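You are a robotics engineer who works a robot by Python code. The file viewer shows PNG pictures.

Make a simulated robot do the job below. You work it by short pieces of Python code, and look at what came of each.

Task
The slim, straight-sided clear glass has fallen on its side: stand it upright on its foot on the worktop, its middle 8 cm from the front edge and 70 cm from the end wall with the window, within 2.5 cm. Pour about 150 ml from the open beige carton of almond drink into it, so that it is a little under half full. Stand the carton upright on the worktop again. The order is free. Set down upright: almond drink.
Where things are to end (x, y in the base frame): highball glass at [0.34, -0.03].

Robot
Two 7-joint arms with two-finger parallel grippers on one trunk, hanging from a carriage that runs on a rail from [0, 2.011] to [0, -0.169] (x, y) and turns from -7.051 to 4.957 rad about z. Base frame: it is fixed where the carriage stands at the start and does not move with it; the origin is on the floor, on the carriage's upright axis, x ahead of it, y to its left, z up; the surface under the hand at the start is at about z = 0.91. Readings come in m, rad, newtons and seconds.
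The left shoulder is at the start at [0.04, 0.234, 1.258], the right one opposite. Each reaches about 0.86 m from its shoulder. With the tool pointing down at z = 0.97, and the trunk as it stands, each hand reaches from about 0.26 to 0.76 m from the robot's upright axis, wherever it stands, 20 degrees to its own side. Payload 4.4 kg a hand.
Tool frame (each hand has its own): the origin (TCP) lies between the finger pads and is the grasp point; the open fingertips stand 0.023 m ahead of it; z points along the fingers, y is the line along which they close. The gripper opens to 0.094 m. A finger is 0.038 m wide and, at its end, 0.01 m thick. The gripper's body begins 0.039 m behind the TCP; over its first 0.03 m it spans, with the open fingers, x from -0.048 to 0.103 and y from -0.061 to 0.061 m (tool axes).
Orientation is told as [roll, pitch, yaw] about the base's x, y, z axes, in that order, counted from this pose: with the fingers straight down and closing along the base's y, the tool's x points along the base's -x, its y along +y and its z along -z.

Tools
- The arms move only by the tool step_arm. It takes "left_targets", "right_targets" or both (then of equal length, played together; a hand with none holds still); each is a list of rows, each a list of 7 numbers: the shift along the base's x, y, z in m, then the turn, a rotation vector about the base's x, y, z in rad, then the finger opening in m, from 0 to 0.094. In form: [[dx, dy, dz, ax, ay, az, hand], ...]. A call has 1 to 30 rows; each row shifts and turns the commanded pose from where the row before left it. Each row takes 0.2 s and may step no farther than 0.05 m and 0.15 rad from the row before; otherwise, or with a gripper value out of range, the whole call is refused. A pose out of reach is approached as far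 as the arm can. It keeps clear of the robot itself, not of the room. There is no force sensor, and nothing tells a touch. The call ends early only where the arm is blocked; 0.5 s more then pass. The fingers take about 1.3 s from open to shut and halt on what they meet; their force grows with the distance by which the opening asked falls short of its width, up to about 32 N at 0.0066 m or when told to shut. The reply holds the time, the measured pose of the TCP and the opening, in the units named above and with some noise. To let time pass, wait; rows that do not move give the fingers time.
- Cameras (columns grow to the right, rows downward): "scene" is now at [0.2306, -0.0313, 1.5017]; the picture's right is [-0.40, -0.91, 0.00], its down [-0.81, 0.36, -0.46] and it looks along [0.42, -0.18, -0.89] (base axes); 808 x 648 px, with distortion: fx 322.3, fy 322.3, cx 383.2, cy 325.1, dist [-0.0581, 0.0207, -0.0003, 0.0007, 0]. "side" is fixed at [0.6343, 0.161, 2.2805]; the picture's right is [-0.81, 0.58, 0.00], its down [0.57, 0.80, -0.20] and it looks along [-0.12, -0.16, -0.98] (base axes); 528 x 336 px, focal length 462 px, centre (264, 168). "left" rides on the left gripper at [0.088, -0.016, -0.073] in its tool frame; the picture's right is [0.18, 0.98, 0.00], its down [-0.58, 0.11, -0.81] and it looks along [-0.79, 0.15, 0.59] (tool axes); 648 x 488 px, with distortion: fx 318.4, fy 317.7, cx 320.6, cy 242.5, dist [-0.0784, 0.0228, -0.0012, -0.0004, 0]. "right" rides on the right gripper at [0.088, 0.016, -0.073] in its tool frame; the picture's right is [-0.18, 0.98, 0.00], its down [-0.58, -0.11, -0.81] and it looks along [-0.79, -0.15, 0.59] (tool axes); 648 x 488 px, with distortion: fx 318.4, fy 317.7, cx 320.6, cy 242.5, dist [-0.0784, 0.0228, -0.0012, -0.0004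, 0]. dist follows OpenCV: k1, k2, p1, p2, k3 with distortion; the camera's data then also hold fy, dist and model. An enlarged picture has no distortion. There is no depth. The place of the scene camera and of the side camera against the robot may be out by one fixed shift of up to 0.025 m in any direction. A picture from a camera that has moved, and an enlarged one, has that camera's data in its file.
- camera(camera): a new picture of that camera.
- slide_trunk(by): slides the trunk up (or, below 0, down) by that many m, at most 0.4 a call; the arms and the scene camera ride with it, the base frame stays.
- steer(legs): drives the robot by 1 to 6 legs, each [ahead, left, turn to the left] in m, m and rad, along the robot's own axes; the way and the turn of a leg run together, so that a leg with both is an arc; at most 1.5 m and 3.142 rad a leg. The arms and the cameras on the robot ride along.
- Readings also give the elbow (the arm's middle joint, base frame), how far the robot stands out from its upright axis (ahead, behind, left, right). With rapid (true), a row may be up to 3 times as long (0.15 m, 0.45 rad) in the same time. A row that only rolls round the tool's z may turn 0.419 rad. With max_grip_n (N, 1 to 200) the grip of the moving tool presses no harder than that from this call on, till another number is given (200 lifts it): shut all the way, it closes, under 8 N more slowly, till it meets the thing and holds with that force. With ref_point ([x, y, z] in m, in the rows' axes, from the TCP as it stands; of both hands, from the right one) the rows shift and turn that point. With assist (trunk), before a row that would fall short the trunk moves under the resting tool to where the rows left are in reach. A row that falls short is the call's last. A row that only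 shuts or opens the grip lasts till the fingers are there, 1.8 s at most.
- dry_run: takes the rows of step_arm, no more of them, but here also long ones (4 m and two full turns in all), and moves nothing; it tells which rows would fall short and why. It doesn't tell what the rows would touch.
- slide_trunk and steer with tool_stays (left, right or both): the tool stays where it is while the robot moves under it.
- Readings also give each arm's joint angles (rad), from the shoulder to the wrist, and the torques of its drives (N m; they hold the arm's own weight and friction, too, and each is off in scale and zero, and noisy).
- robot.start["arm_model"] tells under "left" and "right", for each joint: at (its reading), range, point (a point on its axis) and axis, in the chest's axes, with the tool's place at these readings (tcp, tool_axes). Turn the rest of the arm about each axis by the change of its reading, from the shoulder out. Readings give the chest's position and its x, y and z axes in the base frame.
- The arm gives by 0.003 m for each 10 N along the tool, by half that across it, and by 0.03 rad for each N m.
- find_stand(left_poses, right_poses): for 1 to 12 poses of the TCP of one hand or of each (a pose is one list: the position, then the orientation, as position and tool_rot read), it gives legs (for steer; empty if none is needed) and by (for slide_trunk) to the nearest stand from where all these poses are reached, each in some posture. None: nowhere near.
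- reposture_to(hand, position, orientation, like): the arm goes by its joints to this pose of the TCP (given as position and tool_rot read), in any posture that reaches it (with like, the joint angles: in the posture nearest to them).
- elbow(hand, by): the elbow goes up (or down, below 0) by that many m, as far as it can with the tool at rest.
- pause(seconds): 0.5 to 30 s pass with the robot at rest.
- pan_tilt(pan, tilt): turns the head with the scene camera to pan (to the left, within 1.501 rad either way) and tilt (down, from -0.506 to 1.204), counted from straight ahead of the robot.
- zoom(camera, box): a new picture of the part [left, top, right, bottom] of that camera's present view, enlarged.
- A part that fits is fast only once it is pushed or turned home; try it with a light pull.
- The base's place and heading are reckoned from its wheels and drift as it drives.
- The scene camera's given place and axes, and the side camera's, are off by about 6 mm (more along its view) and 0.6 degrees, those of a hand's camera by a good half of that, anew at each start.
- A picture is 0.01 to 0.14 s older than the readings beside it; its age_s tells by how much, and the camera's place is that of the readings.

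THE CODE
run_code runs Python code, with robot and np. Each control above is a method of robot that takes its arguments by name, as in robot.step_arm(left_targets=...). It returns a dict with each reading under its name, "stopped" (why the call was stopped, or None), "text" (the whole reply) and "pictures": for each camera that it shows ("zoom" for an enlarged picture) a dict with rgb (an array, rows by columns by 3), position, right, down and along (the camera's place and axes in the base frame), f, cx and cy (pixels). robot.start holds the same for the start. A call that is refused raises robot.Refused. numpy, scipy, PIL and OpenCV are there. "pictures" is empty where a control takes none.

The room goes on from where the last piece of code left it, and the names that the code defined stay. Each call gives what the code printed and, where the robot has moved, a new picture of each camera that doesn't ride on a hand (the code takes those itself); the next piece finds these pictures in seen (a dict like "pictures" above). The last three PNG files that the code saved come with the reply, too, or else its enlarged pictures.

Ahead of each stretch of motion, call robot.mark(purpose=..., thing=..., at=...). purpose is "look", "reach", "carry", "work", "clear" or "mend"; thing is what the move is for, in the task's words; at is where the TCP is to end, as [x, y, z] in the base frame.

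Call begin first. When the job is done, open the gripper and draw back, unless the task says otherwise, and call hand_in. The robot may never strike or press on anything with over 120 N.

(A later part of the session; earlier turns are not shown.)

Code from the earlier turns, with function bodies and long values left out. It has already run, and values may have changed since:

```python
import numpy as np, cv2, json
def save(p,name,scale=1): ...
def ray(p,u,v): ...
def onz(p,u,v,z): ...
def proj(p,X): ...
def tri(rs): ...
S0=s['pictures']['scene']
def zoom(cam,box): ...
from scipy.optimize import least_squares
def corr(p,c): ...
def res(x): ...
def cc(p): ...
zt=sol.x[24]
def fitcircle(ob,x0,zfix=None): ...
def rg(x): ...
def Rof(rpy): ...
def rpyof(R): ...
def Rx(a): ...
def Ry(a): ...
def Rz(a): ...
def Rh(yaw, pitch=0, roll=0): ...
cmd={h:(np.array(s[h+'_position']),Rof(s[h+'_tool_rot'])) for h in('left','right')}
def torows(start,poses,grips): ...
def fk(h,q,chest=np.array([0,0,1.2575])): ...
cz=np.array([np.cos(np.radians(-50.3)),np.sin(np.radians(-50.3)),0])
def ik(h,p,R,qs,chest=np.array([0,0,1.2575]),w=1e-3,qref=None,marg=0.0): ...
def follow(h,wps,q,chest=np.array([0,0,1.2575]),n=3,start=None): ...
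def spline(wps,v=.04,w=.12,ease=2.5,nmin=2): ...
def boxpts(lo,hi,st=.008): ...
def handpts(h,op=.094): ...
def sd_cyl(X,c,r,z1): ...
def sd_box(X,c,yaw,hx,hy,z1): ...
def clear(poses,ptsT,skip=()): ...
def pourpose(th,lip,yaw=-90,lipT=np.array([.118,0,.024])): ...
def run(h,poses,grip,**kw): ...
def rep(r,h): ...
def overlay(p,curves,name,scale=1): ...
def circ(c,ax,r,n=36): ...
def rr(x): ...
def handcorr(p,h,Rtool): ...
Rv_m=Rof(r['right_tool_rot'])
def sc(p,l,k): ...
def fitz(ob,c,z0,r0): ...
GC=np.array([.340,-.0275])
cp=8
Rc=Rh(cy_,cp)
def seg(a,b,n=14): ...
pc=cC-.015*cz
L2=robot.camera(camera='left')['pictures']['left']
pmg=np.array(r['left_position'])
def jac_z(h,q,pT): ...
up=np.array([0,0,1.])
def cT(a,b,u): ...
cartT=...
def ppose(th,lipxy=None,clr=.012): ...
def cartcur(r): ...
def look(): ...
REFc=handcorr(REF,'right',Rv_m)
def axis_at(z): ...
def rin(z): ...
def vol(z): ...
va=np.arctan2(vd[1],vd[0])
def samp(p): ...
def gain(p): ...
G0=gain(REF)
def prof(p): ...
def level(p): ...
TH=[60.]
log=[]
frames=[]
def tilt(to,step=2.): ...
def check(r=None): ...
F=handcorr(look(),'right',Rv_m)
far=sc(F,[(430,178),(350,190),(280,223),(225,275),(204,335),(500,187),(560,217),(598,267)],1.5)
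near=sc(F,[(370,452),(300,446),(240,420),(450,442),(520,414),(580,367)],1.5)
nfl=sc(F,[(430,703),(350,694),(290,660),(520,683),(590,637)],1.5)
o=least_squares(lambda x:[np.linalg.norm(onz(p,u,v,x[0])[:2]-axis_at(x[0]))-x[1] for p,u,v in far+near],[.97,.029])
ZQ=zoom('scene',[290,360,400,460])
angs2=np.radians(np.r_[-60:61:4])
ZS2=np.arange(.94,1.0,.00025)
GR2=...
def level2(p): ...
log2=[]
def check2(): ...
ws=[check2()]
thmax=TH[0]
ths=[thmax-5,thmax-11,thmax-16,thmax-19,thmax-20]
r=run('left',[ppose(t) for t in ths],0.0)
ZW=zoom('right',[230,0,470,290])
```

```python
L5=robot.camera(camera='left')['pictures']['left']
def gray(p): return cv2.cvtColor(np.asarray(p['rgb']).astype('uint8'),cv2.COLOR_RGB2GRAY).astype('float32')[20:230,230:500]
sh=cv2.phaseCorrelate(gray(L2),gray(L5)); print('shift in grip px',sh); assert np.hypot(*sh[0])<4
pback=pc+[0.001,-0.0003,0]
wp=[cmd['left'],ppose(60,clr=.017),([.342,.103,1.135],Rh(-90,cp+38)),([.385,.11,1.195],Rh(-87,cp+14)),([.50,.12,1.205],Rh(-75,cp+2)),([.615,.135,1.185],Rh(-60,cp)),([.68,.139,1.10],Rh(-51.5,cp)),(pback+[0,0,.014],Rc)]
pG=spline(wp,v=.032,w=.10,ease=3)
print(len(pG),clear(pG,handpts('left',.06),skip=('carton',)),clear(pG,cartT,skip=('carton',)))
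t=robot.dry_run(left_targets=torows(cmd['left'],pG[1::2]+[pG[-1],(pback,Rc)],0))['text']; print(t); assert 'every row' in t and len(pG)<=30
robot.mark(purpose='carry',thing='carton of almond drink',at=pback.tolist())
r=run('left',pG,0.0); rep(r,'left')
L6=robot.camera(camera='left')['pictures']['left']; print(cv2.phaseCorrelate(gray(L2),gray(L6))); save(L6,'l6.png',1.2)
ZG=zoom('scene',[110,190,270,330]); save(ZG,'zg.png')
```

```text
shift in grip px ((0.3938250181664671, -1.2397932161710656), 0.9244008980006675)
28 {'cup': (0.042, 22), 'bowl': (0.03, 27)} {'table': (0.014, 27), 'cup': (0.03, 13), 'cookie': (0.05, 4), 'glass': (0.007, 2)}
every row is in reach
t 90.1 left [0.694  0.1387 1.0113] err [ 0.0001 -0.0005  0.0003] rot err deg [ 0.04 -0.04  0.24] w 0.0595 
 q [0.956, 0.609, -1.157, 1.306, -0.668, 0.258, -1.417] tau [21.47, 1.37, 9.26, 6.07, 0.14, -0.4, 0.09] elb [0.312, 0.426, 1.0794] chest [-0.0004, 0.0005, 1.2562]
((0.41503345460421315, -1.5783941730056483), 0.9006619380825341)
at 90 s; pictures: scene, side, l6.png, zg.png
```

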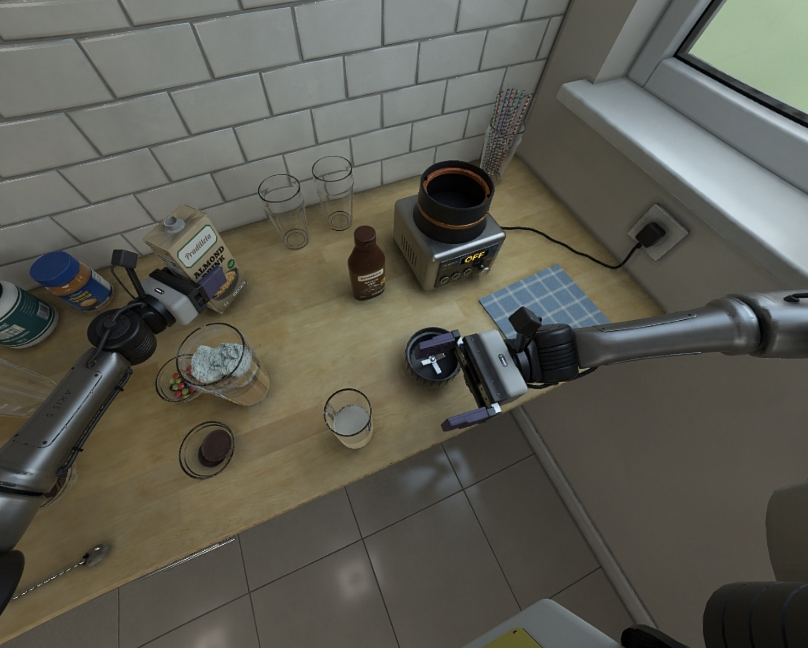

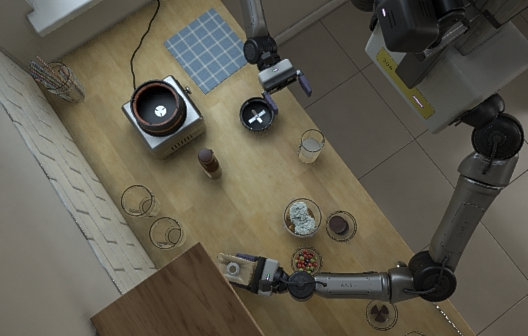

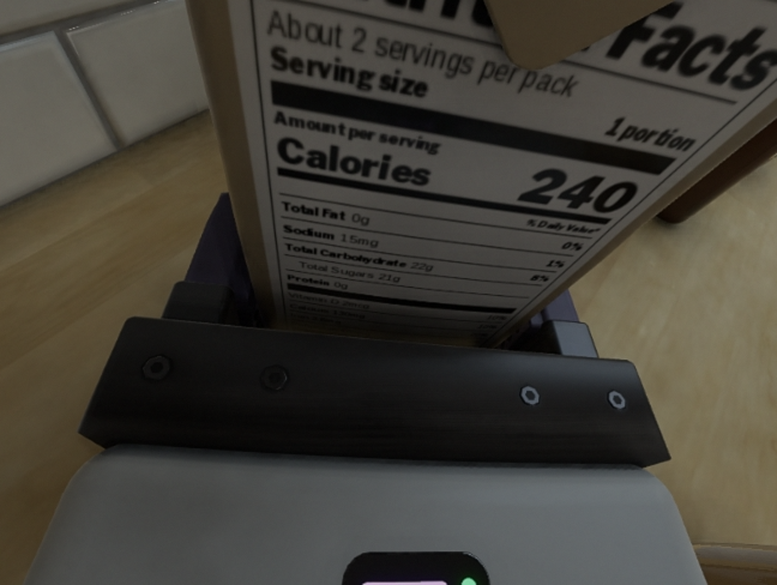

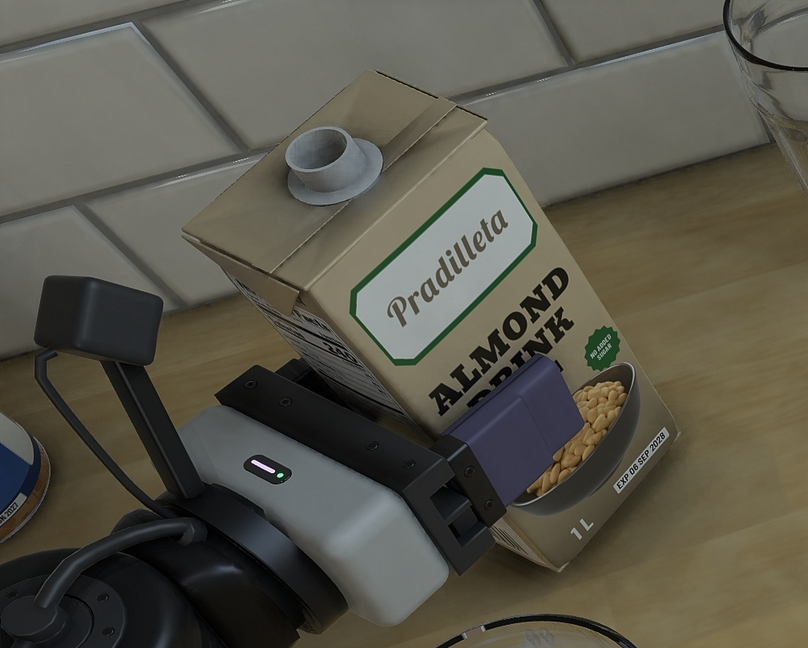

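```python
pdn=pback+[0,0,-.0005]
r=run('left',spline([cmd['left'],(pdn,Rc)],v=.005,ease=2),0.0); rep(r,'left')
assert not r['stopped'] and abs(r['left_position'][2]-pmg[2])<.003
pend=pdn-.115*cz+[0,0,.065]
pH=spline([(pdn,Rc),(pdn-.05*cz+[0,0,.008],Rc),(pend,Rc)],v=.03,ease=2.5)
print(clear(pH,handpts('left')))
robot.mark(purpose='clear',thing='carton of almond drink',at=pend.tolist())
r=run('left',[(pdn,Rc)],.094); assert r['left_gripper_width']>.088
r=run('left',pH,.094); rep(r,'left')
ZG=zoom('scene',[110,190,270,330]); save(ZG,'zg.png')
ZE=zoom('scene',[285,360,425,472]);ZE['cam']='S'; overlay(cc(ZE),[circ([.3378,-.0279,1.059],up,.032)],'ze.png')
ZW=zoom('right',[200,0,648,330]);save(ZW,'b.png',1.6)
print(level2(look()))
Sx=cc(S0); e1,e2=onz(Sx,678,329,zt),onz(Sx,240,535,zt); print('edge',e1,e2,'glass from edge',GC[0]-np.interp(GC[1],[e1[1],e2[1]],[e1[0],e2[0]]),'from wall',GC[1]-e1[1])
```

```text
t 91.7 left [0.6935 0.1382 0.9981] err [-0.0004 -0.001   0.0016] rot err deg [-0.01 -0.06  0.13] w 0.0595 
 q [0.918, 0.586, -1.117, 1.276, -0.672, 0.283, -1.459] tau [19.68, 1.74, 8.87, 5.29, 0.25, -0.22, -0.02] elb [0.3049, 0.4164, 1.069] chest [-0.0003, 0.0005, 1.2562]
{'table': (0.047, 0), 'cup': (0.053, 7), 'bowl': (0.014, 1), 'carton': (0.008, 0)}
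t 94.6 left [0.6201 0.2263 1.0613] err [-0.0004 -0.0014 -0.0002] rot err deg [ 0.05 -0.05  0.13] w 0.0945 
 q [0.918, 0.946, -1.133, 1.656, -0.651, 0.237, -1.319] tau [14.78, 5.04, 8.89, 3.75, 0.07, -0.23, 0.02] elb [0.2403, 0.521, 1.1206] chest [-0.0002, 0.0006, 1.2562]
(np.float64(0.978173913043474), np.float64(146.83457181156072), np.float64(0.00013662831619538205))
edge [ 0.2605 -0.7259  0.9084] [0.2573 0.1961 0.9084] glass from edge 0.08191059398186001 from wall 0.698358688268047
at 95 s; pictures: scene, side, zg.png, ze.png, b.png
```

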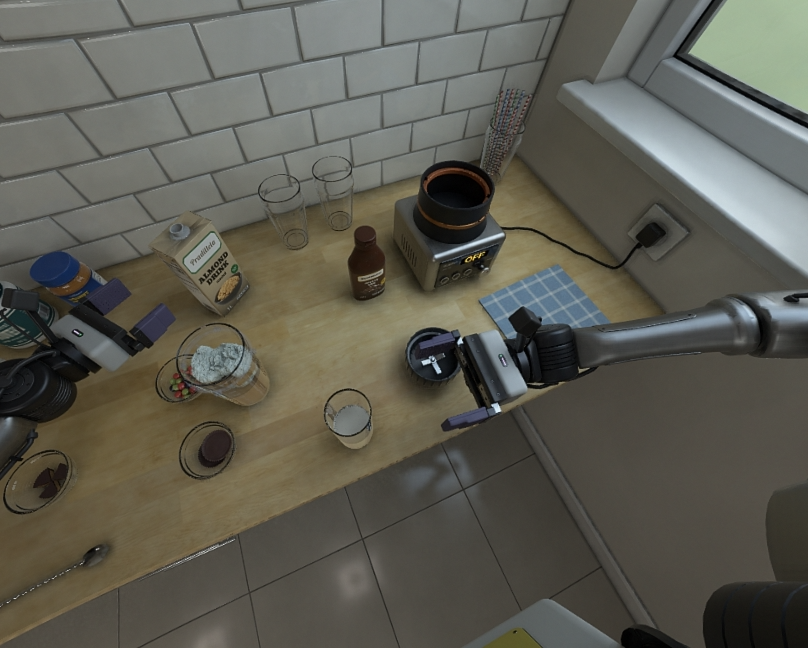

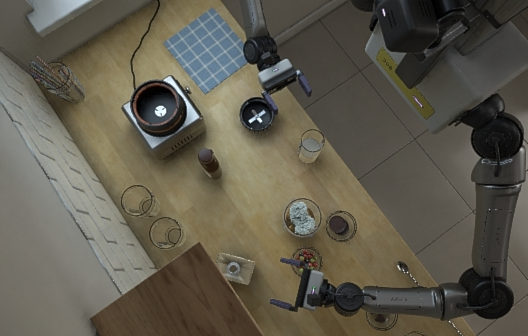

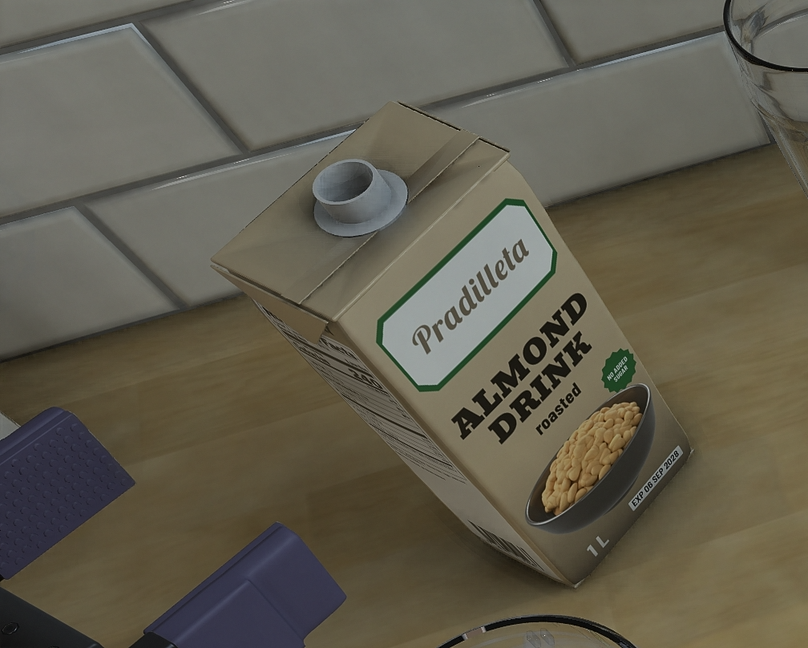

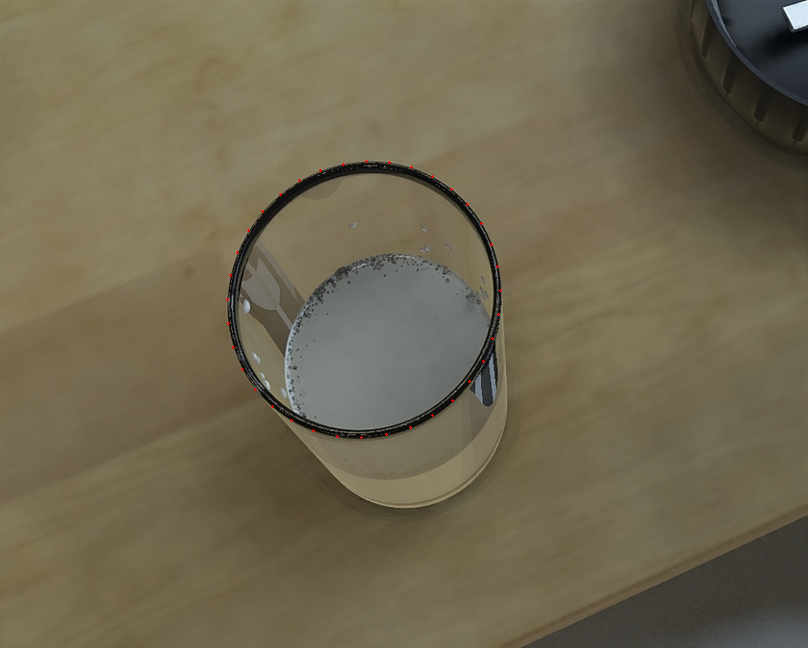

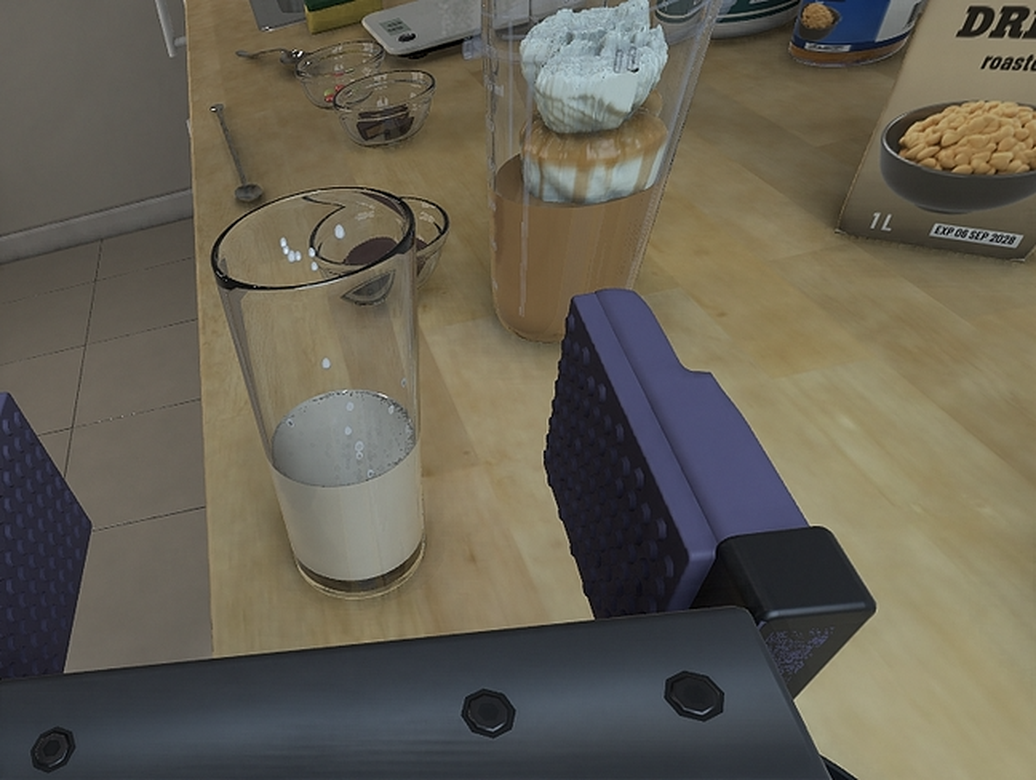

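Request:
hand_in()

```text
Handed in.
```

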